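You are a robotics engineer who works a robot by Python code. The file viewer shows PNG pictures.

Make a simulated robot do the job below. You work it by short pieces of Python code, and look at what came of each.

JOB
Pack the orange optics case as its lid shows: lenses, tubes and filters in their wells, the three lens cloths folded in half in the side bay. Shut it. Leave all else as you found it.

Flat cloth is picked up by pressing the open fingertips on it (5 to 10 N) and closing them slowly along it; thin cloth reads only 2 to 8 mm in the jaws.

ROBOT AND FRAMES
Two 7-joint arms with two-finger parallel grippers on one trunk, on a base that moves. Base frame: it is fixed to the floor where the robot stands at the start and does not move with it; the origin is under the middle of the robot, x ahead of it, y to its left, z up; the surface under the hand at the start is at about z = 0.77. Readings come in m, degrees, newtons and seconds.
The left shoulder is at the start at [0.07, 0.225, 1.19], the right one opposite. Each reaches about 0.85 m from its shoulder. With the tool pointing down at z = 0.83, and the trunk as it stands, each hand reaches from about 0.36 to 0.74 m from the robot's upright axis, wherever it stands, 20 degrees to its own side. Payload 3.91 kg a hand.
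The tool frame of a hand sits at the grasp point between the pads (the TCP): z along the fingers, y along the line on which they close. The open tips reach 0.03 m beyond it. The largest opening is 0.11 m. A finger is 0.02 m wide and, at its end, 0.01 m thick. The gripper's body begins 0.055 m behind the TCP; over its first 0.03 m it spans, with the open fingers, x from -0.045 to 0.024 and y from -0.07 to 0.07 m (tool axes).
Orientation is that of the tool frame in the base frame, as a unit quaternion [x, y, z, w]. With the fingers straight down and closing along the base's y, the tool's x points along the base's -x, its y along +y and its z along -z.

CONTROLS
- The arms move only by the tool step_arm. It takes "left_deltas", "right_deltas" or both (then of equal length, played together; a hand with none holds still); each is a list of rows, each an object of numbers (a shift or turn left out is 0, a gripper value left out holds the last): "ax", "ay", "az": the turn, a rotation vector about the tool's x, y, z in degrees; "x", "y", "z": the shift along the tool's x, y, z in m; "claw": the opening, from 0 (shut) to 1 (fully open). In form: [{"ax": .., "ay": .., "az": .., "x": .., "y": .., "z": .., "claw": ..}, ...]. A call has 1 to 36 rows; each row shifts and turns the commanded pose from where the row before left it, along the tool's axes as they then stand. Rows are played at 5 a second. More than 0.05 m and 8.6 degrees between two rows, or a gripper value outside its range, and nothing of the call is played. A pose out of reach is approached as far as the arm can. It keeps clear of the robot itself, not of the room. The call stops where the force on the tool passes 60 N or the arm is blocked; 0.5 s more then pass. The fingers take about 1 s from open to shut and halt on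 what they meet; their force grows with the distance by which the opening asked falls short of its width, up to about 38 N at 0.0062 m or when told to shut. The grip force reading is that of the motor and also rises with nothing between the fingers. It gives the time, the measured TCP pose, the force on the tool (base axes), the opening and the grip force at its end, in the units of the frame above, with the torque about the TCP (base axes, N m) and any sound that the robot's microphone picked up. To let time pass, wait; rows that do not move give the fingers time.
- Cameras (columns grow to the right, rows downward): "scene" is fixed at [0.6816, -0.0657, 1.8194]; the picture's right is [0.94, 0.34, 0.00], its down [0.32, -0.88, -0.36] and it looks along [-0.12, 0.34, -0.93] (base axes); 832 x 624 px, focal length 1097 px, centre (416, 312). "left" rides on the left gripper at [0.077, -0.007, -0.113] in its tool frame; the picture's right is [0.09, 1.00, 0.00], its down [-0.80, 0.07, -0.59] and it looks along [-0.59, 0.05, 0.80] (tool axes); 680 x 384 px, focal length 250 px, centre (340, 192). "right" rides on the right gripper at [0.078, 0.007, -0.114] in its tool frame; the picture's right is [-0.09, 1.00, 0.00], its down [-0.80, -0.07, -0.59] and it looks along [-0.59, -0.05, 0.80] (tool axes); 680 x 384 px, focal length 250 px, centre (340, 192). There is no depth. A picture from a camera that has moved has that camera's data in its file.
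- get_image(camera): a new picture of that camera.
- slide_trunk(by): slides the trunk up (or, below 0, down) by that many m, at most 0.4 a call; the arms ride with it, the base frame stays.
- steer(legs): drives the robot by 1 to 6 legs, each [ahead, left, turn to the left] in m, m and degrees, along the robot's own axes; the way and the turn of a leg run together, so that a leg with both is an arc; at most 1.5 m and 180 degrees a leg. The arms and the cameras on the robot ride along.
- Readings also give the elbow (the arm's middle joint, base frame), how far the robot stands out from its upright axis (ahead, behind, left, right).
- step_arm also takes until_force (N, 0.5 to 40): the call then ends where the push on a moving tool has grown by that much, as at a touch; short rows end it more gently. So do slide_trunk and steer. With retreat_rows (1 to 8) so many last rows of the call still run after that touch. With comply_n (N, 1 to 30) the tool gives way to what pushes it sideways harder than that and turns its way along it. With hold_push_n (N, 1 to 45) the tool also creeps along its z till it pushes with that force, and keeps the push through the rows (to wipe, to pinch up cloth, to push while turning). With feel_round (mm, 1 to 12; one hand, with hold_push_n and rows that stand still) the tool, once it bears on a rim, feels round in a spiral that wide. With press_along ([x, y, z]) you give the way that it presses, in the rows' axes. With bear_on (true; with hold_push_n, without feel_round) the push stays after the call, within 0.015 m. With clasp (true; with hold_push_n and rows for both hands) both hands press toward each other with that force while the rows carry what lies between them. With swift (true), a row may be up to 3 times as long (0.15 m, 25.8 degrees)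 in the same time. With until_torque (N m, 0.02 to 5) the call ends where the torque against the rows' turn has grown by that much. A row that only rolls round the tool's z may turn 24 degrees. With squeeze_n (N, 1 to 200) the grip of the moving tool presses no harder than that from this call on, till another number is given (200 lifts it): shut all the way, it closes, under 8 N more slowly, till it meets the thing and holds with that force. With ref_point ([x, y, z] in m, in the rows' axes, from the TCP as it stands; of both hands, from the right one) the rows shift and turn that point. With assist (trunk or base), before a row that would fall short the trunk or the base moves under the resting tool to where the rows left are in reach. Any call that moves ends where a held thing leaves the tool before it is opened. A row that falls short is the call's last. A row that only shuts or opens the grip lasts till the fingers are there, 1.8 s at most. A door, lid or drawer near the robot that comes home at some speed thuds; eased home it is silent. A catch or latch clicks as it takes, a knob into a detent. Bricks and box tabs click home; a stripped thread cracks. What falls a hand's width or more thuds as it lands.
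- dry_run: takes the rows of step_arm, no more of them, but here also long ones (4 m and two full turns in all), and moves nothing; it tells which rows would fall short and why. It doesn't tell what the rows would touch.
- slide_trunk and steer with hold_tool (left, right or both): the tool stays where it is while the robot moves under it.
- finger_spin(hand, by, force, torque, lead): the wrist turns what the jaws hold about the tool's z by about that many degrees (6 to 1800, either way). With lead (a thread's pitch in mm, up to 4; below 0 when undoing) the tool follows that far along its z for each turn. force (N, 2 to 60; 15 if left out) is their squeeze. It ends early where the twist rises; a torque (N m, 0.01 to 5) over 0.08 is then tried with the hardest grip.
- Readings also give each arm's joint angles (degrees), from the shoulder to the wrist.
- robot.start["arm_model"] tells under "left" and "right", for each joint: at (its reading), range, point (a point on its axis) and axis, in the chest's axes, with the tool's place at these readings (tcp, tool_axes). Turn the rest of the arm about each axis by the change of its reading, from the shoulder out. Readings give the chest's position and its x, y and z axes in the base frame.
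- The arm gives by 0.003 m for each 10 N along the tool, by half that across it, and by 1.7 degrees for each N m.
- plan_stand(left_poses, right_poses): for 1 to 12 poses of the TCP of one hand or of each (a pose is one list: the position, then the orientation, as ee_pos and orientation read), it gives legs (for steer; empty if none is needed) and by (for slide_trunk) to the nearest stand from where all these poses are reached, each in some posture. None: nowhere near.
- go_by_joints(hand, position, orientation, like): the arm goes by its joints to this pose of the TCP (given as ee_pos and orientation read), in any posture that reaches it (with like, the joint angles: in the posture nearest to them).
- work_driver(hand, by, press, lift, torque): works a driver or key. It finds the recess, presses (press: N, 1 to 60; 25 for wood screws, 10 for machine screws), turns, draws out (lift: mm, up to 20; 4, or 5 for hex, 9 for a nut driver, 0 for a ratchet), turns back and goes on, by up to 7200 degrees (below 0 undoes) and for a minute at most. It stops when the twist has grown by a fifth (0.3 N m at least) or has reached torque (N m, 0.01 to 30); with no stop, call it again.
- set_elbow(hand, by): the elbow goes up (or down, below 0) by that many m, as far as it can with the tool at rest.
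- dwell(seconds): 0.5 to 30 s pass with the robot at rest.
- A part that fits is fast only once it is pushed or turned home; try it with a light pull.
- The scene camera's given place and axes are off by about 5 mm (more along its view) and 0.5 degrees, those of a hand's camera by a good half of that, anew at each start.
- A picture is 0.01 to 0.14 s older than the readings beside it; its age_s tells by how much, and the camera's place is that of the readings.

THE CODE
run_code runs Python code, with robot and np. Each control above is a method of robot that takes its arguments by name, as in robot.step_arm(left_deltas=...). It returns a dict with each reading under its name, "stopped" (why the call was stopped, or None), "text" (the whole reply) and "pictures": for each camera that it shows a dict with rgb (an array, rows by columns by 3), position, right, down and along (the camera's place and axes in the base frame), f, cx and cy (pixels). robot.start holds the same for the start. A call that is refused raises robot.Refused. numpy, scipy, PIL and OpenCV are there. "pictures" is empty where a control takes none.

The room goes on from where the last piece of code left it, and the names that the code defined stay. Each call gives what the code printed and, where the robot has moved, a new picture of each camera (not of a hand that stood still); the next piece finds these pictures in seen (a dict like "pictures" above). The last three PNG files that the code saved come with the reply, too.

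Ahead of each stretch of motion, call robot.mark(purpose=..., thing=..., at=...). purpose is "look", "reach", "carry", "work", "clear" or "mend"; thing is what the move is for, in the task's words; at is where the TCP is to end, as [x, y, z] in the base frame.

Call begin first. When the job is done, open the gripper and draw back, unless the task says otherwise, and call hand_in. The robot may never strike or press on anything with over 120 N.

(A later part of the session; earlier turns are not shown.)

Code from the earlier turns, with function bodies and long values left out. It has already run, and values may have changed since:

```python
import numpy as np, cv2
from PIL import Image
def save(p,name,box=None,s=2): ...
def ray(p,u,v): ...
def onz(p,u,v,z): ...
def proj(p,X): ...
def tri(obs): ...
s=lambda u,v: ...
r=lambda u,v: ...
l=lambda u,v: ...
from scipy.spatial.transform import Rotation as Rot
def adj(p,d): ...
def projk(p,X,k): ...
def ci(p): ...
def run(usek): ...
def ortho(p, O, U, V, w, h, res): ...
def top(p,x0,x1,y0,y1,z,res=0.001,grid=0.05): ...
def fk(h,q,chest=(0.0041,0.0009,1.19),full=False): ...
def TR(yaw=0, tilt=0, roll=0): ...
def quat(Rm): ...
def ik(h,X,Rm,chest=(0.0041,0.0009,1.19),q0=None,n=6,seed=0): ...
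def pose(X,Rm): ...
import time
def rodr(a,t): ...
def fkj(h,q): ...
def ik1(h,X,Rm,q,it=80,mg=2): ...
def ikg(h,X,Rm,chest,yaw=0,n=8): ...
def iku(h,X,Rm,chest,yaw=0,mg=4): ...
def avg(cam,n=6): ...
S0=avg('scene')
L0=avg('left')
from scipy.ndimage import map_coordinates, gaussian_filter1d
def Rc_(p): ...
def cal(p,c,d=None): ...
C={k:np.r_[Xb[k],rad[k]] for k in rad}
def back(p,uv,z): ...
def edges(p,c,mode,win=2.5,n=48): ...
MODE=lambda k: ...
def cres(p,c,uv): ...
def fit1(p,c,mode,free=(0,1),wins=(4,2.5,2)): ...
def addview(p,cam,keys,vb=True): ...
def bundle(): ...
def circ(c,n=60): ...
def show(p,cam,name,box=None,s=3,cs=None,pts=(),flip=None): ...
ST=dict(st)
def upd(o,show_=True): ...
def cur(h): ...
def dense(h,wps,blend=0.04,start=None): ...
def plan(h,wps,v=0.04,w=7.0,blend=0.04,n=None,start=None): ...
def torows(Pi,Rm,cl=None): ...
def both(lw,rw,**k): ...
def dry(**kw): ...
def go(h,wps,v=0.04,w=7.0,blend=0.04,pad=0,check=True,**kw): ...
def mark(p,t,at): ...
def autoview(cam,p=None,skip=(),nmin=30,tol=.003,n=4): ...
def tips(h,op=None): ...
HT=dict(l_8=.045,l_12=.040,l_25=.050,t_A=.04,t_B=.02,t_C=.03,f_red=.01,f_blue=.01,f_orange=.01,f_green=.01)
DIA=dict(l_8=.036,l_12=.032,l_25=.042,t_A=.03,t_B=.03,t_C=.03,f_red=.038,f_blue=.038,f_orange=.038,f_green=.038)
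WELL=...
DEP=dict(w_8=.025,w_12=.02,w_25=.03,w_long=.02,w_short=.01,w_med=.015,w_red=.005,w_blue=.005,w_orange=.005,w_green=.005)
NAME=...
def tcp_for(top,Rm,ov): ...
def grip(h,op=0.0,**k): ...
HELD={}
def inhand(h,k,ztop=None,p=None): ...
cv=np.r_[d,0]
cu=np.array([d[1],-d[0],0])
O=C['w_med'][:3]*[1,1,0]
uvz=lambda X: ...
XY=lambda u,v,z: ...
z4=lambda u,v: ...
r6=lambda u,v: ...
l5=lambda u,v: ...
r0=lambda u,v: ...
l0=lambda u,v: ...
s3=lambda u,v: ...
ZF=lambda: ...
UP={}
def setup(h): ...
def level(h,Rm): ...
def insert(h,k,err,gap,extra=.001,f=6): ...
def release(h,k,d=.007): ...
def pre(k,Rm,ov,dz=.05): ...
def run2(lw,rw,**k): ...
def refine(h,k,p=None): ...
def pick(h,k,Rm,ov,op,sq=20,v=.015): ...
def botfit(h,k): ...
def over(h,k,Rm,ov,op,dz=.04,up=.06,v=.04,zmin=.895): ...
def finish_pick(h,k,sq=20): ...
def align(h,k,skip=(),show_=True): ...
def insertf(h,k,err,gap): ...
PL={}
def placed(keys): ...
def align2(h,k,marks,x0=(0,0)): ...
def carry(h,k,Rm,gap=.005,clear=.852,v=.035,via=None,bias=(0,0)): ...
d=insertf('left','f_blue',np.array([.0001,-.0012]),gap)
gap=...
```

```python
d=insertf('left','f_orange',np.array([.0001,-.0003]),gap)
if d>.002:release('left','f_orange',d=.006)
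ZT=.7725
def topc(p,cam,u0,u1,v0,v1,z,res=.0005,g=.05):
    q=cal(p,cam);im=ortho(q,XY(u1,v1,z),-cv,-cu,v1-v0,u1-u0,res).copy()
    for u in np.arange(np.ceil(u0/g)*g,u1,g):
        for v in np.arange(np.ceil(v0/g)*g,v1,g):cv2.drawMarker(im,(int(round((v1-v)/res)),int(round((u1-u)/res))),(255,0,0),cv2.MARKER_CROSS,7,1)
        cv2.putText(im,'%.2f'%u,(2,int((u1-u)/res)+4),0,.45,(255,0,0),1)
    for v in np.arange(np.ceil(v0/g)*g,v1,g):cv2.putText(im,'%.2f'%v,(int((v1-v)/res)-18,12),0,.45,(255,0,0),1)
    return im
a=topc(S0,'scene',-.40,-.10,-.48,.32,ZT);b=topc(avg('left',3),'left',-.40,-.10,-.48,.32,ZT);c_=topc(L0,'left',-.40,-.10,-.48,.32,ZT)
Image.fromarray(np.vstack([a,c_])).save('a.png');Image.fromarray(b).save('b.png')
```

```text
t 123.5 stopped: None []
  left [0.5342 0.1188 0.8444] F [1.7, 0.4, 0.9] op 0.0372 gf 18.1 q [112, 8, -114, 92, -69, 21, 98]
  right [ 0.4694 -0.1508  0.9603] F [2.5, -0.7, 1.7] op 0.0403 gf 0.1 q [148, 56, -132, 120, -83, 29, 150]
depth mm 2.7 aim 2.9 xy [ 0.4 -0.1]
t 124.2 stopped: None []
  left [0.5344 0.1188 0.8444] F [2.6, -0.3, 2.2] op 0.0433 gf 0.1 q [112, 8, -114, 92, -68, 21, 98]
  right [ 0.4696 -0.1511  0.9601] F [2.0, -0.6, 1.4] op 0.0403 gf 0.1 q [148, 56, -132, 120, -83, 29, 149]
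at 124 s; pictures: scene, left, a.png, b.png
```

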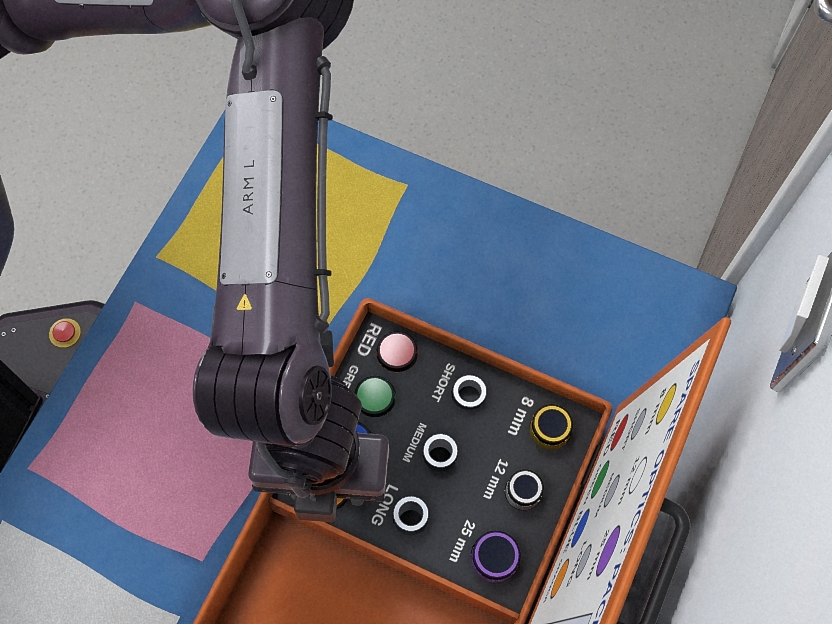

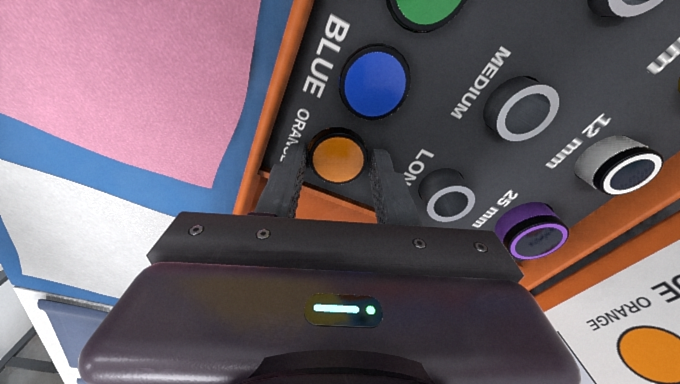

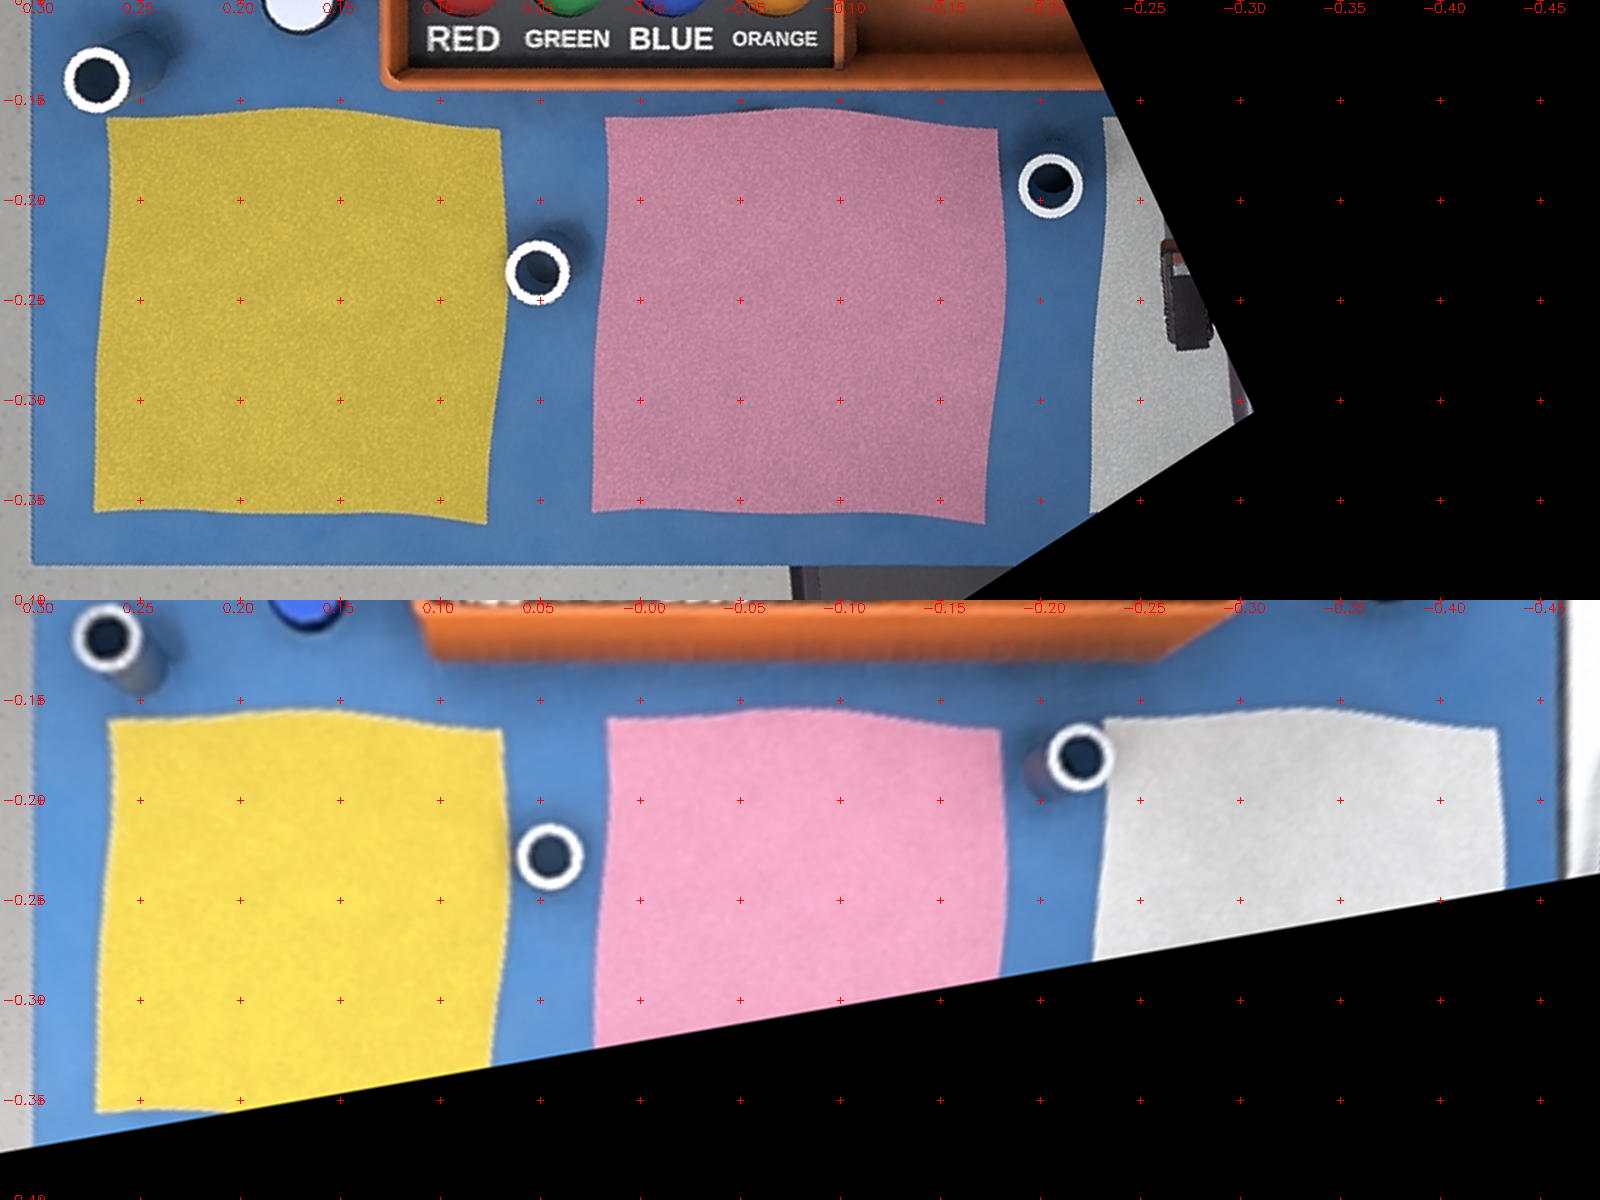

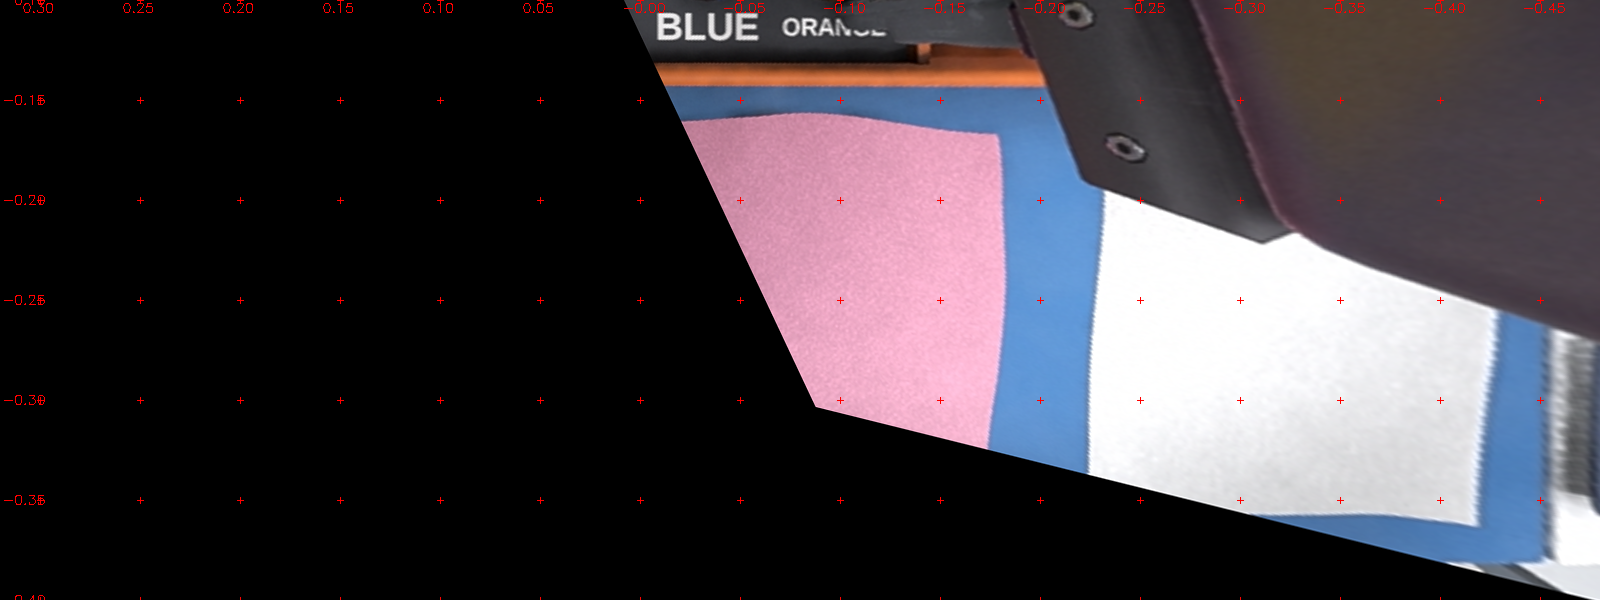

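```python
YC=-4.94
def tp(u,v,ztip,Rm):return XY(u,v,ztip)-Rm[:,2]*0.03
def segd(a,b,c,d):
    s_=np.linspace(0,1,15)[:,None];A=a+(b-a)*s_;B=c+(d-c)*s_;return np.linalg.norm(A[:,None]-B[None],axis=2).min()
def armpts(h,q,ch,yaw):
    X,Rm,J,P=fkj(h,np.array(q,float));Rz=Rot.from_euler('z',yaw,degrees=True).as_matrix();return P@Rz.T+ch,Rz@X+ch
def ikq(h,X,Rm,ch,yaw,seeds,mg=4):
    Rc=Rot.from_euler('z',yaw,degrees=True).as_matrix();Xl=Rc.T@(np.array(X)-np.array(ch));Rl=Rc.T@Rm;best=(9,None)
    for s_ in seeds:
        e,q=ik1(h,Xl,Rl,s_,mg=mg)
        if e<best[0]:best=(e,q)
        if e<5e-4:break
    return best
SU=[[112,15,-118,85,-65,20,140],[112,15,-118,85,-65,20,10]]
def test(near,far,ch,yaw,tn,tf,faryaw=0,vb=False):
    worst=0;md=9;out=[]
    for v,z in((-.145,.94),(-.145,.86),(-.215,.785),(-.215,.94),(-.145,.785)):
        Rn=TR(YC,tn);Rf=TR(YC,tf)@Rot.from_euler('z',faryaw,degrees=True).as_matrix()
        e1,q1=ikq(near,tp(-.083,v,z,Rn),Rn,ch,yaw,SU);e2,q2=ikq(far,tp(.077,v,z,Rf),Rf,ch,yaw,SU)
        P1,X1=armpts(near,q1,np.array(ch),yaw);P2,X2=armpts(far,q2,np.array(ch),yaw)
        d=min(segd(P1[3],P1[5],P2[3],P2[5]),segd(P1[5],X1,P2[3],P2[5]));md=min(md,d);worst=max(worst,e1,e2)
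        out.append((round(e1*1e3,1),np.round(q1).astype(int).tolist(),round(e2*1e3,1),np.round(q2).astype(int).tolist(),round(d,3)))
    if vb:
        for o_ in out:print('   ',o_)
    return round(worst*1e3,1),round(md,3),max(o_[1][6] for o_ in out),max(o_[3][6] for o_ in out)
for near,far in(('left','right'),('right','left')):
    for yaw in((0,15,30) if near=='left' else (0,-15,-30)):
        print(near,yaw,[(y,test(near,far,(0.066,y,1.09),yaw,15,3)) for y in(-.05,0,.06,.125,.2)])
```

```text
left 0 [(-0.05, (np.float64(26.0), np.float64(0.109), 168, 168)), (0, (np.float64(18.7), np.float64(0.11), 168, 166)), (0.06, (np.float64(21.9), np.float64(0.104), 168, 149)), (0.125, (np.float64(19.9), np.float64(0.097), 168, 147)), (0.2, (np.float64(27.0), np.float64(0.094), 168, 143))]
left 15 [(-0.05, (np.float64(0.2), np.float64(0.148), 167, 162)), (0, (np.float64(0.2), np.float64(0.154), 168, 161)), (0.06, (np.float64(0.2), np.float64(0.149), 168, 159)), (0.125, (np.float64(31.7), np.float64(0.147), 168, 155)), (0.2, (np.float64(82.6), np.float64(0.175), 168, 148))]
left 30 [(-0.05, (np.float64(0.2), np.float64(0.177), 157, 168)), (0, (np.float64(13.4), np.float64(0.176), 158, 167)), (0.06, (np.float64(47.7), np.float64(0.181), 168, 163)), (0.125, (np.float64(91.1), np.float64(0.211), 168, 156)), (0.2, (np.float64(130.6), np.float64(0.228), 168, 146))]
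right 0 [(-0.05, (np.float64(45.8), np.float64(0.058), 168, 142)), (0, (np.float64(45.8), np.float64(0.062), 168, 150)), (0.06, (np.float64(40.3), np.float64(0.072), 168, 168)), (0.125, (np.float64(51.6), np.float64(0.11), 168, 168)), (0.2, (np.float64(91.4), np.float64(0.135), 168, 168))]
right -15 [(-0.05, (np.float64(22.8), np.float64(0.124), 168, 151)), (0, (np.float64(15.5), np.float64(0.12), 168, 153)), (0.06, (np.float64(12.6), np.float64(0.125), 168, 153)), (0.125, (np.float64(3.7), np.float64(0.108), 168, 152)), (0.2, (np.float64(32.0), np.float64(0.108), 166, 168))]
right -30 [(-0.05, (np.float64(72.5), np.float64(0.183), 168, 155)), (0, (np.float64(41.7), np.float64(0.159), 168, 158)), (0.06, (np.float64(8.5), np.float64(0.161), 164, 161)), (0.125, (np.float64(0.2), np.float64(0.157), 164, 162)), (0.2, (np.float64(0.2), np.float64(0.131), 158, 160))]
at 124 s; pictures: none, as the robot has not moved
```

```python
ps=avg('scene',4);im=ps['rgb'][150:560,0:200].astype(float);im=(255*(im/255)**.55).astype(np.uint8)
save(im,'a.png',s=3)
Sq=cal(ps,'scene')
for nm,(u,v) in dict(estop=(65,331),baseL=(60,300),baseL2=(103,301),blk=(42,398),blk2=(3,372),chest=(15,255)).items():
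    print(nm,[np.round(onz(Sq,u,v,z),3).tolist() for z in(.2,.3,.5,.7,.9,1.0,1.1)])
print(ST['stands out'],ST['robot x, y, heading'],ST['chest position'])
```

```text
estop [[-0.038, 0.327, 0.2], [0.007, 0.303, 0.3], [0.095, 0.255, 0.5], [0.184, 0.206, 0.7], [0.273, 0.158, 0.9], [0.317, 0.134, 1.0], [0.362, 0.11, 1.1]]
baseL [[-0.069, 0.372, 0.2], [-0.023, 0.345, 0.3], [0.07, 0.291, 0.5], [0.163, 0.237, 0.7], [0.255, 0.183, 0.9], [0.301, 0.157, 1.0], [0.348, 0.13, 1.1]]
baseL2 [[-0.004, 0.394, 0.2], [0.038, 0.365, 0.3], [0.123, 0.309, 0.5], [0.207, 0.252, 0.7], [0.292, 0.196, 0.9], [0.334, 0.168, 1.0], [0.377, 0.139, 1.1]]
blk [[-0.021, 0.216, 0.2], [0.022, 0.198, 0.3], [0.109, 0.164, 0.5], [0.196, 0.129, 0.7], [0.282, 0.095, 0.9], [0.326, 0.077, 1.0], [0.369, 0.06, 1.1]]
blk2 [[-0.097, 0.233, 0.2], [-0.049, 0.214, 0.3], [0.047, 0.178, 0.5], [0.143, 0.141, 0.7], [0.239, 0.104, 0.9], [0.287, 0.086, 1.0], [0.335, 0.068, 1.1]]
chest [[-0.173, 0.418, 0.2], [-0.12, 0.388, 0.3], [-0.015, 0.328, 0.5], [0.091, 0.269, 0.7], [0.196, 0.209, 0.9], [0.249, 0.18, 1.0], [0.301, 0.15, 1.1]]
[0.53, 0.26, 0.32, 0.54] [0.0659, 0.1285, -0.2] [0.0691, 0.1234, 1.09]
at 124 s; pictures: a.png
```

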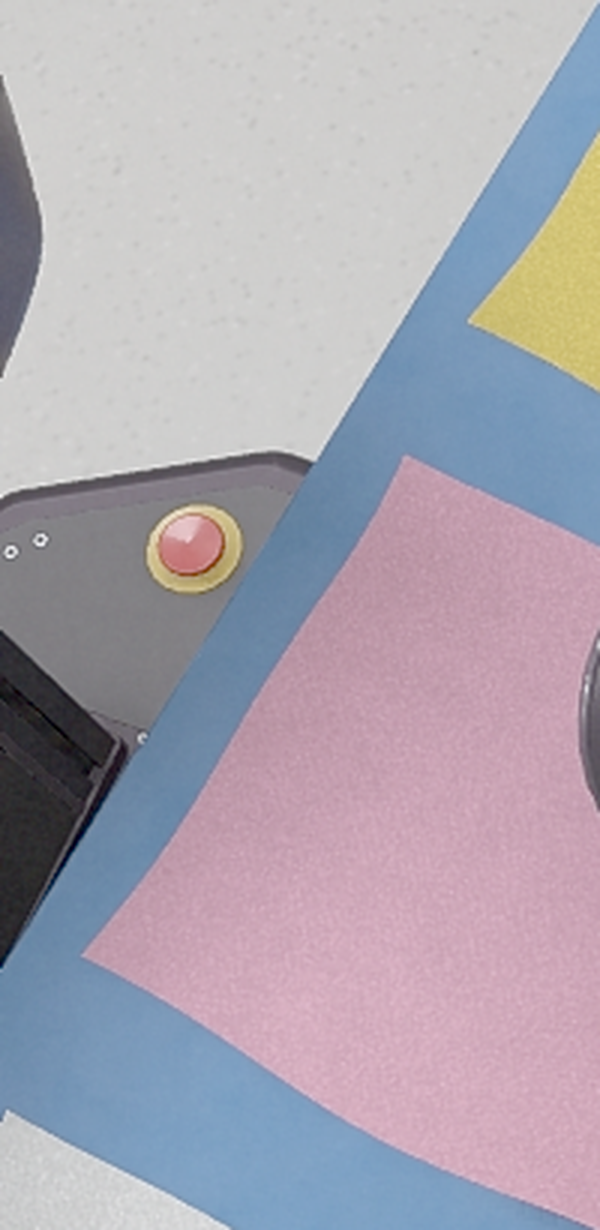

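```python
def margin(near,far,ch,yaw,tn,tf,pts,tw=0):
    """largest joint margin (deg) at which all poses are reached"""
    for mg in(16,12,8,4):
        ok=True;md=9
        for u,v,z in pts:
            Rn=TR(YC+(tw if near=='right' else -tw),tn);Rf=TR(YC,tf)
            e1,q1=ikq(near,tp(u-.08,v,z,Rn),Rn,ch,yaw,SU[:1],mg);
            if e1>1e-3:ok=False;break
            e2,q2=ikq(far,tp(u+.08,v,z,Rf),Rf,ch,yaw,SU[:1],mg)
            if e2>1e-3:ok=False;break
            P1,X1=armpts(near,q1,np.array(ch),yaw);P2,X2=armpts(far,q2,np.array(ch),yaw)
            md=min(md,segd(P1[3],P1[5],P2[3],P2[5]),segd(P1[5],X1,P2[3],P2[5]))
        if ok:return mg,int(md*1000)
    return 0,0
bay=[(0,-.145,.94),(0,-.215,.785),(0,-.215,.92)]
t0=time.time()
for yaw in(-20,-30,-40):
    for x in(.04,.08,.12):
        print(yaw,x,[(y,margin('right','left',(x,y,1.09),yaw,14,2,bay)) for y in(.08,.13,.18,.23,.28)])
print(time.time()-t0)
```

```text
-20 0.04 [(0.08, (8, 115)), (0.13, (0, 0)), (0.18, (0, 0)), (0.23, (0, 0)), (0.28, (0, 0))]
-20 0.08 [(0.08, (0, 0)), (0.13, (4, 135)), (0.18, (0, 0)), (0.23, (0, 0)), (0.28, (0, 0))]
-20 0.12 [(0.08, (0, 0)), (0.13, (0, 0)), (0.18, (0, 0)), (0.23, (0, 0)), (0.28, (0, 0))]
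-30 0.04 [(0.08, (0, 0)), (0.13, (8, 137)), (0.18, (0, 0)), (0.23, (0, 0)), (0.28, (0, 0))]
-30 0.08 [(0.08, (4, 159)), (0.13, (8, 159)), (0.18, (8, 152)), (0.23, (0, 0)), (0.28, (0, 0))]
-30 0.12 [(0.08, (0, 0)), (0.13, (4, 177)), (0.18, (4, 175)), (0.23, (4, 161)), (0.28, (0, 0))]
-40 0.04 [(0.08, (0, 0)), (0.13, (0, 0)), (0.18, (0, 0)), (0.23, (0, 0)), (0.28, (0, 0))]
-40 0.08 [(0.08, (0, 0)), (0.13, (0, 0)), (0.18, (4, 172)), (0.23, (8, 163)), (0.28, (0, 0))]
-40 0.12 [(0.08, (0, 0)), (0.13, (0, 0)), (0.18, (0, 0)), (0.23, (0, 0)), (0.28, (4, 169))]
4.967280864715576
at 124 s; pictures: none, as the robot has not moved
```

```python
t0=time.time()
for near,far,yaws,ys in(('right','left',(-20,-28),(.08,.12,.16,.20)),('left','right',(10,18),(-.02,.02,.06,.10))):
  for zc in(1.09,1.17):
    for yaw in yaws:
        for x in(.06,.10):
            print(near,zc,yaw,x,[(y,margin(near,far,(x,y,zc),yaw,14,2,bay,tw=10)) for y in ys])
print(time.time()-t0)
```

```text
right 1.09 -20 0.06 [(0.08, (12, 136)), (0.12, (8, 127)), (0.16, (0, 0)), (0.2, (0, 0))]
right 1.09 -20 0.1 [(0.08, (8, 159)), (0.12, (8, 158)), (0.16, (12, 148)), (0.2, (0, 0))]
right 1.09 -28 0.06 [(0.08, (8, 151)), (0.12, (8, 151)), (0.16, (8, 143)), (0.2, (0, 0))]
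right 1.09 -28 0.1 [(0.08, (8, 168)), (0.12, (8, 170)), (0.16, (8, 169)), (0.2, (8, 158))]
right 1.17 -20 0.06 [(0.08, (12, 154)), (0.12, (12, 146)), (0.16, (0, 0)), (0.2, (0, 0))]
right 1.17 -20 0.1 [(0.08, (8, 172)), (0.12, (8, 171)), (0.16, (8, 162)), (0.2, (0, 0))]
right 1.17 -28 0.06 [(0.08, (8, 166)), (0.12, (12, 166)), (0.16, (12, 159)), (0.2, (0, 0))]
right 1.17 -28 0.1 [(0.08, (8, 181)), (0.12, (8, 182)), (0.16, (8, 180)), (0.2, (8, 171))]
left 1.09 10 0.06 [(-0.02, (8, 130)), (0.02, (8, 136)), (0.06, (12, 138)), (0.1, (4, 137))]
left 1.09 10 0.1 [(-0.02, (8, 160)), (0.02, (4, 163)), (0.06, (4, 163)), (0.1, (4, 156))]
left 1.09 18 0.06 [(-0.02, (8, 154)), (0.02, (8, 156)), (0.06, (0, 0)), (0.1, (0, 0))]
left 1.09 18 0.1 [(-0.02, (4, 176)), (0.02, (8, 174)), (0.06, (4, 171)), (0.1, (0, 0))]
left 1.17 10 0.06 [(-0.02, (12, 149)), (0.02, (12, 154)), (0.06, (12, 155)), (0.1, (4, 152))]
left 1.17 10 0.1 [(-0.02, (8, 174)), (0.02, (8, 175)), (0.06, (4, 173)), (0.1, (4, 168))]
left 1.17 18 0.06 [(-0.02, (8, 169)), (0.02, (8, 170)), (0.06, (0, 0)), (0.1, (0, 0))]
left 1.17 18 0.1 [(-0.02, (4, 186)), (0.02, (4, 184)), (0.06, (4, 180)), (0.1, (0, 0))]
3.7828176021575928
at 124 s; pictures: none, as the robot has not moved
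```

```python
cen=XY(-.258,-.08,0)
for dx in(.40,.44,.48,.52):
    print(dx,[(dy,margin('left','right',(cen[0]-dx,cen[1]-dy,1.17),10,14,2,[(-.258,-.08,.772),(-.258,-.08,.94)],tw=10)) for dy in(-.14,-.09,-.04,.01,.06,.11)])
def virt(X,Rm,base):
    """pose as it would stand relative to the robot at base=(x,y,heading,chest z), moved to the present stand"""
    bx,by,bh=ST['robot x, y, heading'];Rz=Rot.from_euler('z',bh-base[2],degrees=True).as_matrix()
    return Rz@(np.array(X)-[base[0],base[1],base[3]])+[bx,by,ST['chest position'][2]],Rz@Rm
def vdry(base,seq,tn=14,tf=2,tw=10,half=.08):
    Rn=TR(YC-tw,tn);Rf=TR(YC,tf);out={}
    for h,Rm,s_ in(('left',Rn,-1),('right',Rf,1)):
        P=[cur(h)]+[virt(tp(u+s_*half,v+(dv*-s_),z,Rm),Rm,base) for u,v,z,dv in seq]
        out[h+'_deltas']=torows([a for a,b in P],[b for a,b in P],[.0]*len(P))
    return robot.dry_run(**out)['text']
for tn in(20,14,10,6):
    print(tn,vdry((.06,.05,10,1.17),[(0,-.18,.98,.15),(0,-.145,.94,0),(0,-.145,.86,0),(0,-.215,.785,0),(0,-.215,.92,0)],tn=tn))
```

```text
0.4 [(-0.14, (0, 0)), (-0.09, (0, 0)), (-0.04, (0, 0)), (0.01, (0, 0)), (0.06, (0, 0)), (0.11, (0, 0))]
0.44 [(-0.14, (0, 0)), (-0.09, (0, 0)), (-0.04, (0, 0)), (0.01, (0, 0)), (0.06, (0, 0)), (0.11, (0, 0))]
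0.48 [(-0.14, (4, 171)), (-0.09, (0, 0)), (-0.04, (4, 183)), (0.01, (4, 185)), (0.06, (4, 186)), (0.11, (4, 183))]
0.52 [(-0.14, (4, 157)), (-0.09, (8, 164)), (-0.04, (8, 169)), (0.01, (8, 171)), (0.06, (8, 169)), (0.11, (8, 161))]
20 every row is in reach
14 every row is in reach
10 every row is in reach
6 every row is in reach
at 124 s; pictures: scene
```

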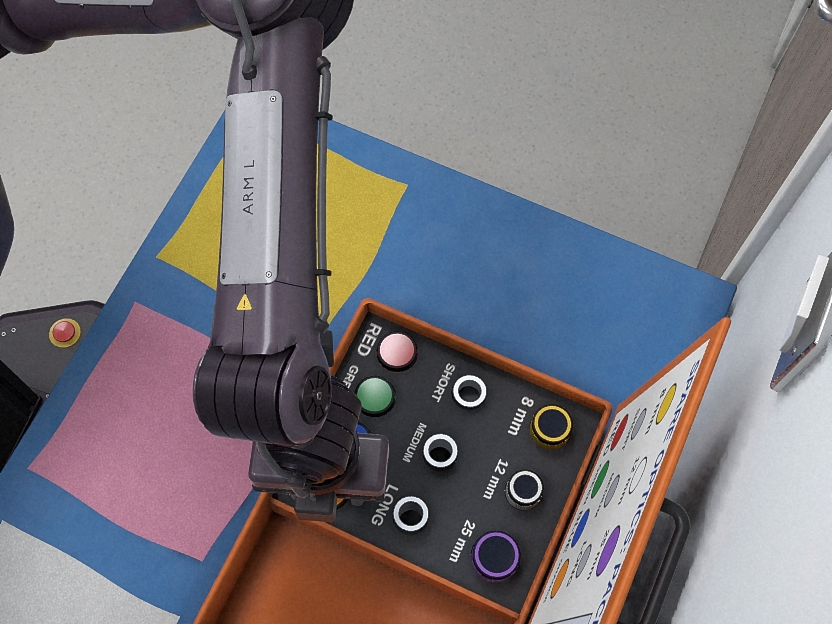

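```python
for half,tn in((.07,14),(.06,14),(.05,14),(.03,14),(.07,0),(.08,0)):
    print(half,tn,vdry((.06,.05,10,1.17),[(0,-.18,.98,.15),(0,-.145,.94,0),(0,-.215,.785,0)],tn=tn,half=half))
ps=avg('scene',4);im=ps['rgb'][330:560,180:440].astype(float);im=(255*(im/255)**.6).astype(np.uint8);save(im,'a.png',s=4)
```

```text
0.07 14 every row is in reach
0.06 14 every row is in reach
0.05 14 every row is in reach
0.03 14 left hand would fall short: row 2 (row 2: the arm would meet the other arm; short by 0.011 m and 0.0 degrees; another posture of the arm reaches the last pose; with assist the robot looks for a place from which the rows are in reach)
right hand would fall short: row 2 (row 2: the arm would meet the other arm; short by 0.025 m and 0.0 degrees; another posture of the arm reaches the last pose; with assist the robot looks for a place from which the rows are in reach)
0.07 0 every row is in reach
0.08 0 every row is in reach
at 124 s; pictures: scene, a.png
```

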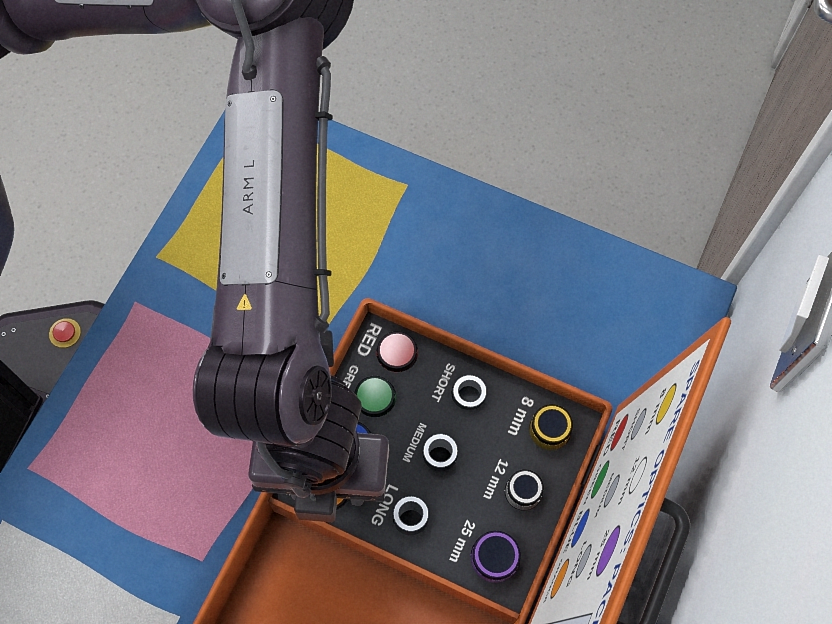

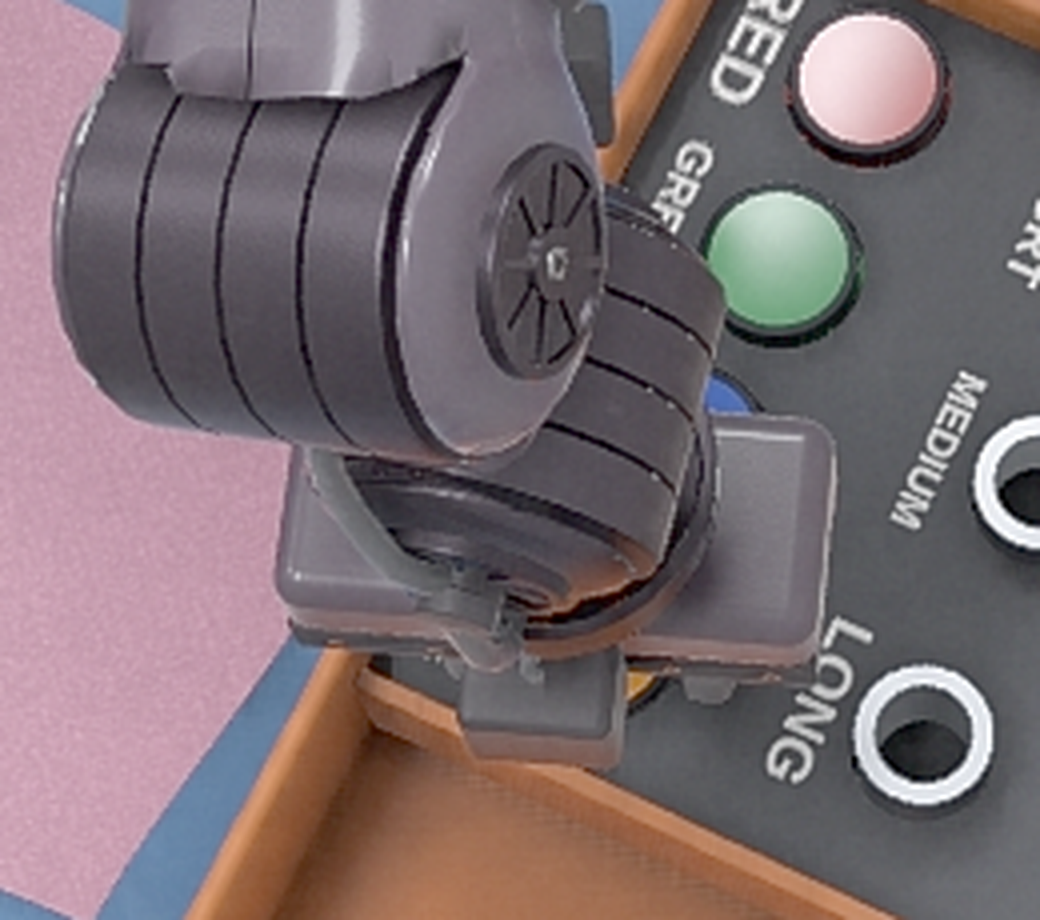

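```python
TN,TF,TW,HALF=8,2,8,.0775
RN=TR(YC-TW,TN);RF=TR(YC,TF)
bay2=[(0,-.125,.94),(0,-.125,.85),(0,-.21,.78),(0,-.21,.92),(0,-.235,.94),(0,-.235,.85),(0,-.15,.78)]
for yaw in(10,14):
    for x in(.05,.07,.09):print(yaw,x,[(y,margin('left','right',(x,y,1.17),yaw,TN,TF,bay2,tw=TW)) for y in(0,.025,.05,.075)])
for dx in(.48,.50,.52):
    print(dx,[(dy,margin('left','right',(cen[0]-dx,cen[1]-dy,1.17),12,TN,TF,[(-.2555,-.08,.772),(-.2555,-.08,.94)],tw=TW)) for dy in(-.12,-.08,-.04,0,.04,.08,.12)])
print(vdry((.07,.04,12,1.17),[(0,-.18,.98,.15)]+[b+(0,) for b in bay2],tn=TN,tw=TW,half=HALF))
print(vdry((cen[0]-.5,cen[1],12,1.17),[(-.2555,-.08,.95,.15),(-.2555,-.08,.85,0),(-.2555,-.08,.772,0),(-.2555,-.08,.95,0)],tn=TN,tw=TW,half=HALF))
```

```text
10 0.05 [(0, (12, 119)), (0.025, (8, 123)), (0.05, (4, 126)), (0.075, (0, 0))]
10 0.07 [(0, (12, 135)), (0.025, (8, 138)), (0.05, (8, 138)), (0.075, (0, 0))]
10 0.09 [(0, (8, 147)), (0.025, (8, 148)), (0.05, (8, 145)), (0.075, (4, 142))]
14 0.05 [(0, (8, 132)), (0.025, (4, 135)), (0.05, (0, 0)), (0.075, (0, 0))]
14 0.07 [(0, (12, 144)), (0.025, (8, 146)), (0.05, (0, 0)), (0.075, (0, 0))]
14 0.09 [(0, (8, 154)), (0.025, (8, 153)), (0.05, (4, 150)), (0.075, (0, 0))]
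0.48 [(-0.12, (4, 153)), (-0.08, (4, 158)), (-0.04, (4, 162)), (0, (4, 164)), (0.04, (4, 165)), (0.08, (4, 165)), (0.12, (4, 162))]
0.5 [(-0.12, (0, 0)), (-0.08, (8, 152)), (-0.04, (8, 156)), (0, (8, 158)), (0.04, (8, 159)), (0.08, (8, 157)), (0.12, (8, 154))]
0.52 [(-0.12, (0, 0)), (-0.08, (8, 145)), (-0.04, (12, 148)), (0, (8, 151)), (0.04, (8, 151)), (0.08, (8, 149)), (0.12, (8, 142))]
every row is in reach
every row is in reach
at 124 s; pictures: scene
```

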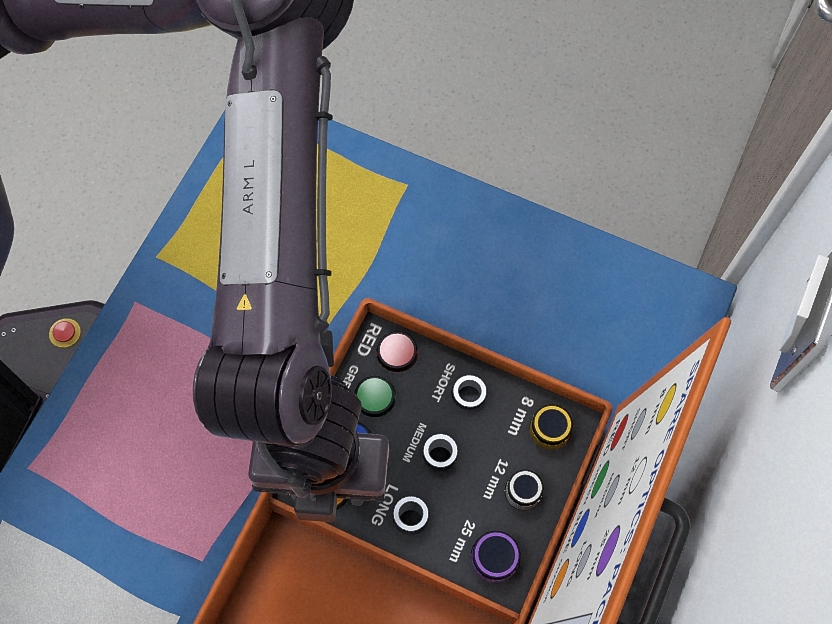

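```python
def leg(x,y,hd):
    bx,by,bh=ST['robot x, y, heading'];th=np.radians(hd-bh);a=np.radians(bh)+th/2
    d=np.array([[np.cos(a),np.sin(a)],[-np.sin(a),np.cos(a)]])@[x-bx,y-by]/np.sinc(th/2/np.pi)
    return [float(d[0]),float(d[1]),float(hd-bh)]
def drive(x,y,hd):
    o=upd(robot.steer(legs=[leg(x,y,hd)]));print('base',ST['robot x, y, heading'],ST['chest position']);return o
CL=dict(pink=-.080,grey=-.329,yellow=.169)
def pins(c,z):return tp(-.2555-HALF,CL[c]+.0045,z,RN),tp(-.2555+HALF,CL[c]-.0022,z,RF)
mark('clear','orange filter',cur('left')[0]+[0,0,.08])
upd(robot.slide_trunk(by=0.08))
mark('reach','pink lens cloth',pins('pink',.773)[0])
drive(-.15,.10,10)
a,b=pins('pink',.815)
kw=both([(a+[0,.01,.05],RN,.038),(a,RN,.038)],[(b+[0.02,-.04,.09],RF,.038),(b,RF,.038)],v=.035,blend=.04)
o=dry(**kw)
if 'would fall short' not in o['text']:upd(robot.step_arm(**kw))
print(a,b)
```

```text
t 125.7 stopped: None []
  left [0.5346 0.1191 0.9231] F [0.5, -0.2, 0.4] op 0.0433 gf 0.1 q [112, 8, -114, 92, -68, 21, 99]
  right [ 0.4699 -0.1511  1.0395] F [1.4, 0.7, 1.6] op 0.0403 gf 0.0 q [148, 56, -133, 120, -83, 30, 150]
t 128.0 stopped: None []
  left [0.3123 0.1726 0.924 ] F [1.2, -0.1, 0.1] op 0.0433 gf 0.1 q [112, 8, -114, 92, -68, 21, 99]
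  right [ 0.2962 -0.1044  1.0403] F [2.1, 1.4, 2.3] op 0.0403 gf 0.0 q [148, 56, -133, 120, -83, 30, 150]
base [-0.1502, 0.094, 10.1] [-0.1466, 0.0948, 1.1701]
every row is in reach
t 130.9 stopped: None []
  left [0.2781 0.1425 0.8446] F [-0.3, 0.7, -0.4] op 0.0384 gf 0.1 q [98, 9, -111, 99, -66, -3, 157]
  right [0.4352 0.1219 0.8447] F [3.1, 0.6, 2.4] op 0.0372 gf 0.1 q [99, 10, -120, 67, -67, 16, 164]
[0.27898595 0.14255931 0.84470804] [0.43586015 0.1216985  0.84498172]
at 131 s; pictures: scene, right, left
```

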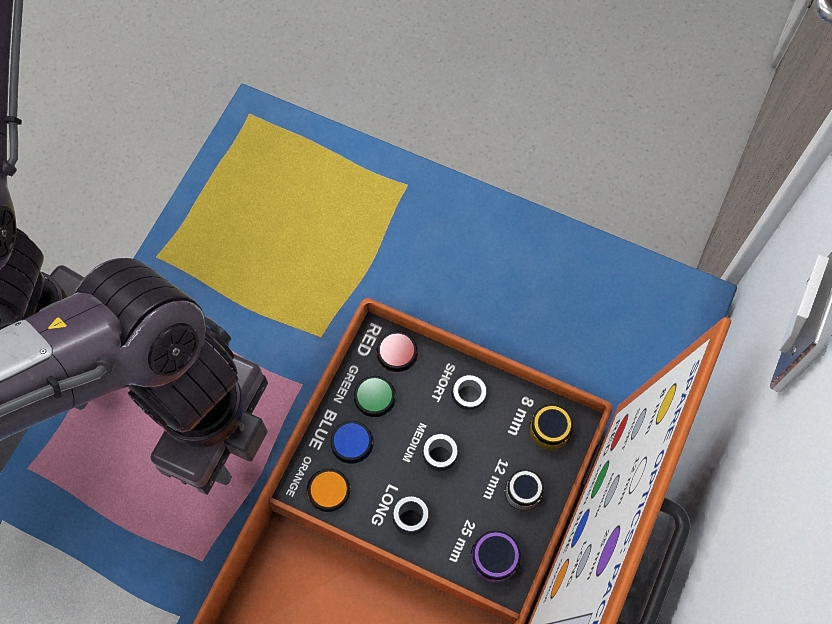

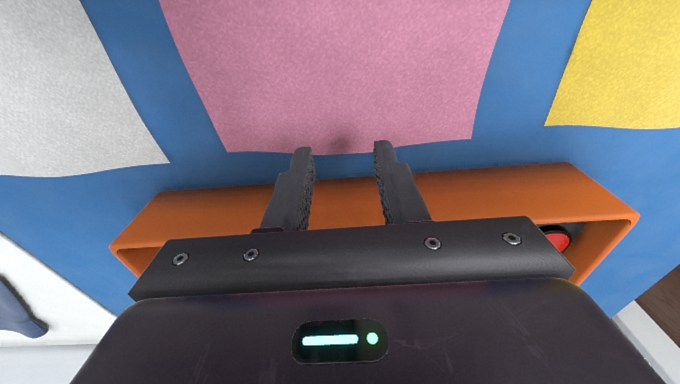

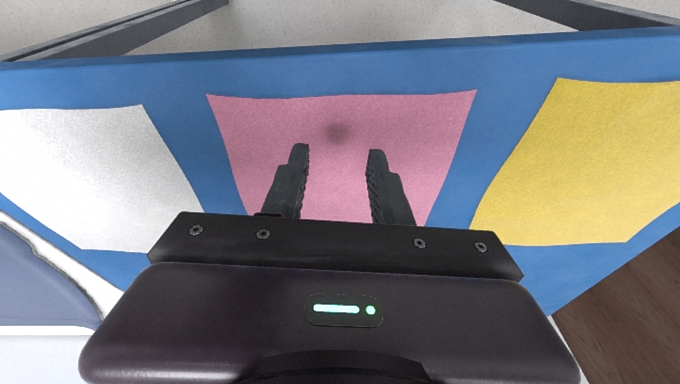

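```python
def outline(h,p,vc,us):
    q=cal(p,h);res=.0005;im=ortho(q,XY(-.12,vc+.125,ZT+.0005),-cv,-cu,.25,.27,res).astype(float)
    out={}
    for u in us:
        r_=int((-.12-u)/res);row=im[r_-6:r_+7].mean(0);g=np.linalg.norm(np.gradient(gaussian_filter1d(row,2,axis=0),axis=0),axis=1)
        i=20+np.argmax(g[20:85]);j=415+np.argmax(g[415:480]);out[u]=(round(vc+.125-i*res,4),round(vc+.125-j*res,4),round(vc+.125-(i+j)/2*res,4))
    print(h,out);return im.astype(np.uint8)
pl=avg('left',3);pr=avg('right',3)
a=outline('left',pl,-.08,(-.345,-.333,-.32,-.28));b=outline('right',pr,-.08,(-.17,-.178,-.19,-.23))
Image.fromarray(np.hstack([a,b])).save('a.png')
q=cal(pl,'left')
for u,v in((110,30),(150,17),(200,2),(225,8),(520,3),(600,25)):
    o_,d_=ray(q,u,v);print((u,v),[uvz(o_+d_*((uu-(o_-O)@cu)/(d_@cu))).tolist() for uu in(-.37,-.34)])
```

```text
left {-0.345: (np.float64(0.0215), np.float64(-0.1725), np.float64(-0.0755)), -0.333: (np.float64(0.0215), np.float64(-0.1735), np.float64(-0.076)), -0.32: (np.float64(0.0215), np.float64(-0.1745), np.float64(-0.0765)), -0.28: (np.float64(0.0205), np.float64(-0.18), np.float64(-0.0798))}
right {-0.17: (np.float64(0.016), np.float64(-0.178), np.float64(-0.081)), -0.178: (np.float64(0.0155), np.float64(-0.179), np.float64(-0.0818)), -0.19: (np.float64(0.0155), np.float64(-0.1795), np.float64(-0.082)), -0.23: (np.float64(0.0175), np.float64(-0.1815), np.float64(-0.082))}
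(110, 30) [[-0.37, -0.3925, 0.555], [-0.34, -0.5437, 0.3701]]
(150, 17) [[-0.37, -0.3862, 0.4672], [-0.34, -0.5346, 0.2413]]
(200, 2) [[-0.37, -0.3657, 0.3193], [-0.34, -0.5045, 0.0245]]
(225, 8) [[-0.37, -0.278, 0.421], [-0.34, -0.3759, 0.1735]]
(520, 3) [[-0.37, 0.1614, 0.5376], [-0.34, 0.2685, 0.3446]]
(600, 25) [[-0.37, 0.1693, 0.6708], [-0.34, 0.2802, 0.54]]
at 131 s; pictures: a.png
```

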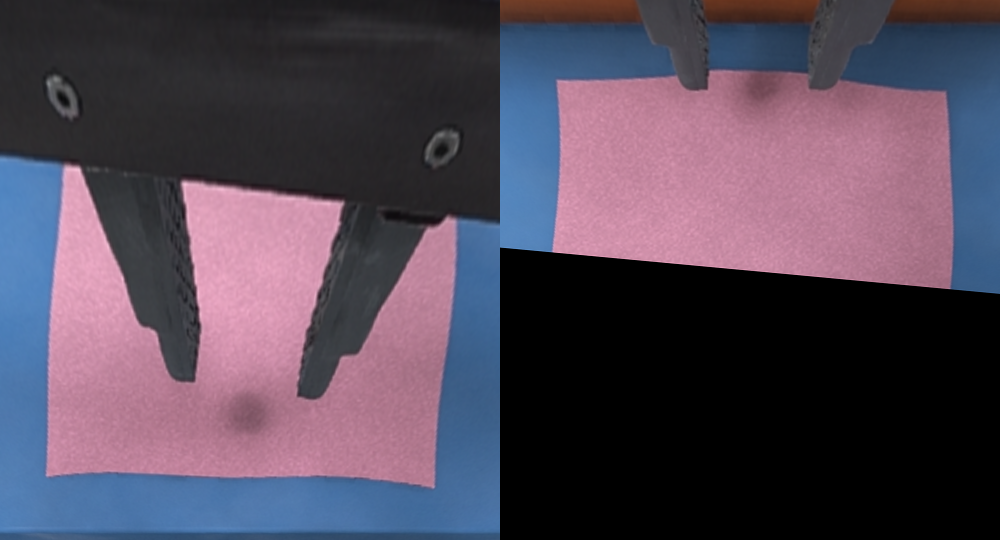

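```python
def pinch(c,dl=0,dr=0,z=.7765):
    a,b=pins(c,z);a=a+cv*dl;b=b+cv*dr
    mark('reach',c+' lens cloth',a-[0,0,.003])
    upd(robot.step_arm(**both([(a,RN,None)],[(b,RF,None)],v=.014),squeeze_n=200))
    mark('work',c+' lens cloth',a-[0,0,.003])
    rows=[{'x':0.0}]*3+[{'claw':o_/.11} for o_ in(.033,.028,.023,.018,.013,0,0,0)]
    o=upd(robot.step_arm(left_deltas=rows,right_deltas=rows,hold_push_n=7));print(o['text'][:400])
pinch('pink',dl=-.0005)
```

```text
t 133.0 stopped: None []
  left [0.2793 0.142  0.8067] F [0.4, -0.1, -0.3] op 0.0384 gf 0.1 q [94, 7, -114, 96, -63, -6, 155]
  right [0.4362 0.1227 0.8067] F [0.0, 0.6, 3.0] op 0.0372 gf 0.0 q [92, 9, -116, 62, -67, 12, 160]
t 141.8 stopped: None []
  left [0.2802 0.1411 0.8025] F [1.2, 1.0, 7.9] op 0.0023 gf 4.8 q [93, 7, -114, 95, -63, -6, 154]
  right [0.4365 0.1228 0.8014] F [1.0, 0.8, 7.3] op 0.0023 gf 5.9 q [91, 9, -116, 61, -66, 12, 160]
time: 141.8
left_ee_pos: [0.2802, 0.1411, 0.8025]
left_orientation: [0.112, 0.991, -0.009, 0.07]
left_wrist_force: [1.2, 1.0, 7.9]
left_mean force: [0.98, 0.75, 6.8]
left_moment: [0.21, 0.08, -0.24]
left_opening: 0.0023
left_gripper_force: 4.8
left_joint angles: [93.3, 7.2, -113.6, 95.3, -63.0, -6.2, 154.3]
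left_elbow: [0.169, 0.402, 1.18]
right_ee_pos: [0.4365, 0.1228, 0.8014]
right_orientation:
at 142 s; pictures: scene, right, left
```

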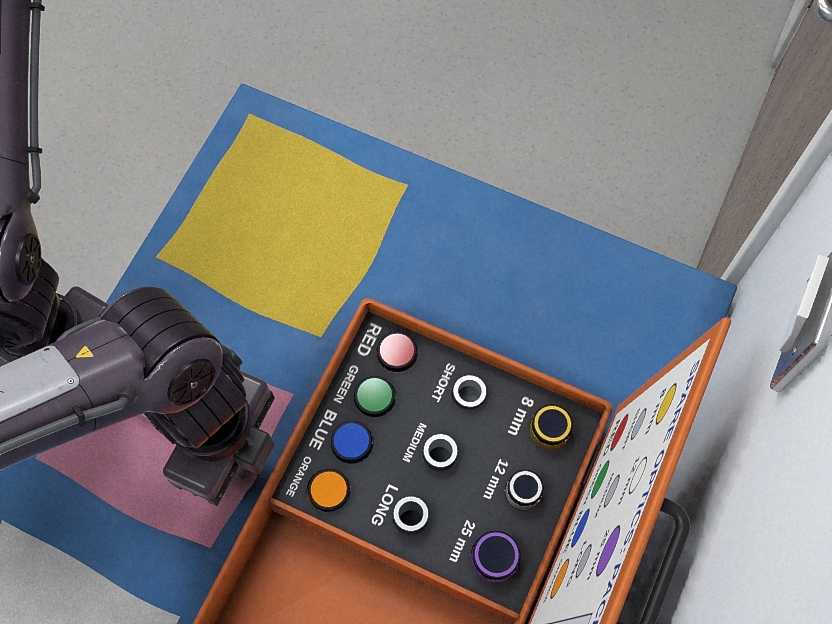

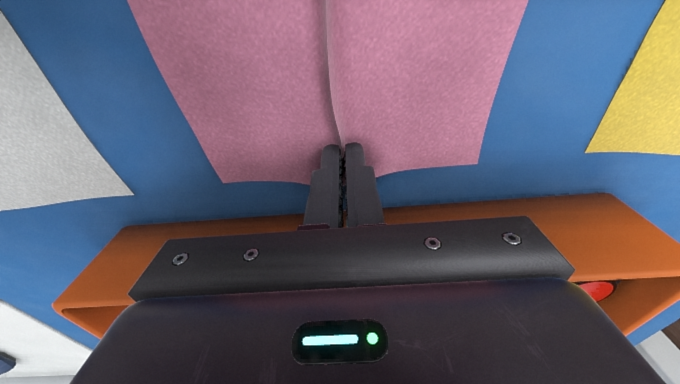

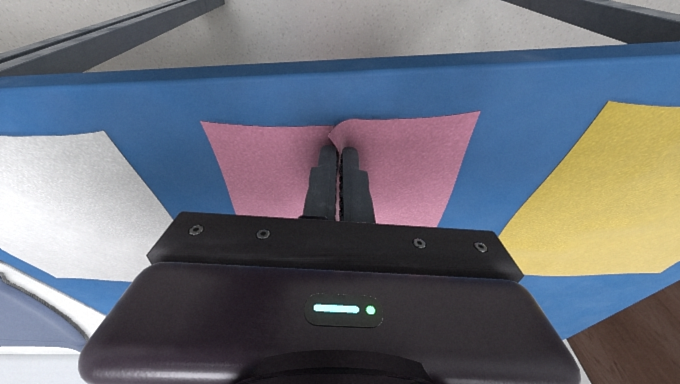

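```python
def halves(c):
    pl=avg('left',3);pr=avg('right',3)
    a=outline('left',pl,CL[c],(-.345,-.333));b=outline('right',pr,CL[c],(-.178,-.19,-.23))
    for h in('left','right'):
        X,Rm=cur(h);print(h,'tip',uvz(X+Rm[:,2]*.03))
halves('pink')
def tipuv(h):X,Rm=cur(h);return uvz(X+Rm[:,2]*.03)
def shift2(ds,v=.02,blend=.02,n=None,claw=None,**k):
    kw={}
    for h in('left','right'):
        X,Rm=cur(h);kw[h+'_deltas']=plan(h,[(X+cu*d[0]+cv*d[1]+[0,0,d[2]],Rm,claw) for d in ds],v=v,blend=blend,n=n)
    o=robot.dry_run(**kw)
    if 'would fall short' in o['text']:print(o['text']);return None
    return upd(robot.step_arm(**kw,**k))
mark('work','pink lens cloth',cur('left')[0]+[0,0,.17])
shift2([(0,0,.17)],v=.014)
save(avg('left',2),'a.png',(190,0,490,240),4);save(avg('right',2),'b.png',(190,0,490,240),4)
```

```text
left {-0.345: (np.float64(0.0055), np.float64(-0.1625), np.float64(-0.0785)), -0.333: (np.float64(0.0055), np.float64(-0.1625), np.float64(-0.0785))}
right {-0.178: (np.float64(0.0035), np.float64(-0.1645), np.float64(-0.0805)), -0.19: (np.float64(0.003), np.float64(-0.1655), np.float64(-0.0812)), -0.23: (np.float64(0.004), np.float64(-0.168), np.float64(-0.082))}
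left tip [-0.3316 -0.0769  0.7728]
right tip [-0.1775 -0.0809  0.7714]
t 145.8 stopped: None []
  left [0.2792 0.1402 0.9703] F [1.7, -0.6, 0.0] op 0.0023 gf 3.9 q [116, 10, -105, 104, -71, 14, 161]
  right [0.4359 0.1218 0.9686] F [0.9, 2.2, -0.6] op 0.0023 gf 5.7 q [112, 11, -116, 70, -76, 26, 162]
at 146 s; pictures: scene, right, left, a.png, b.png
```

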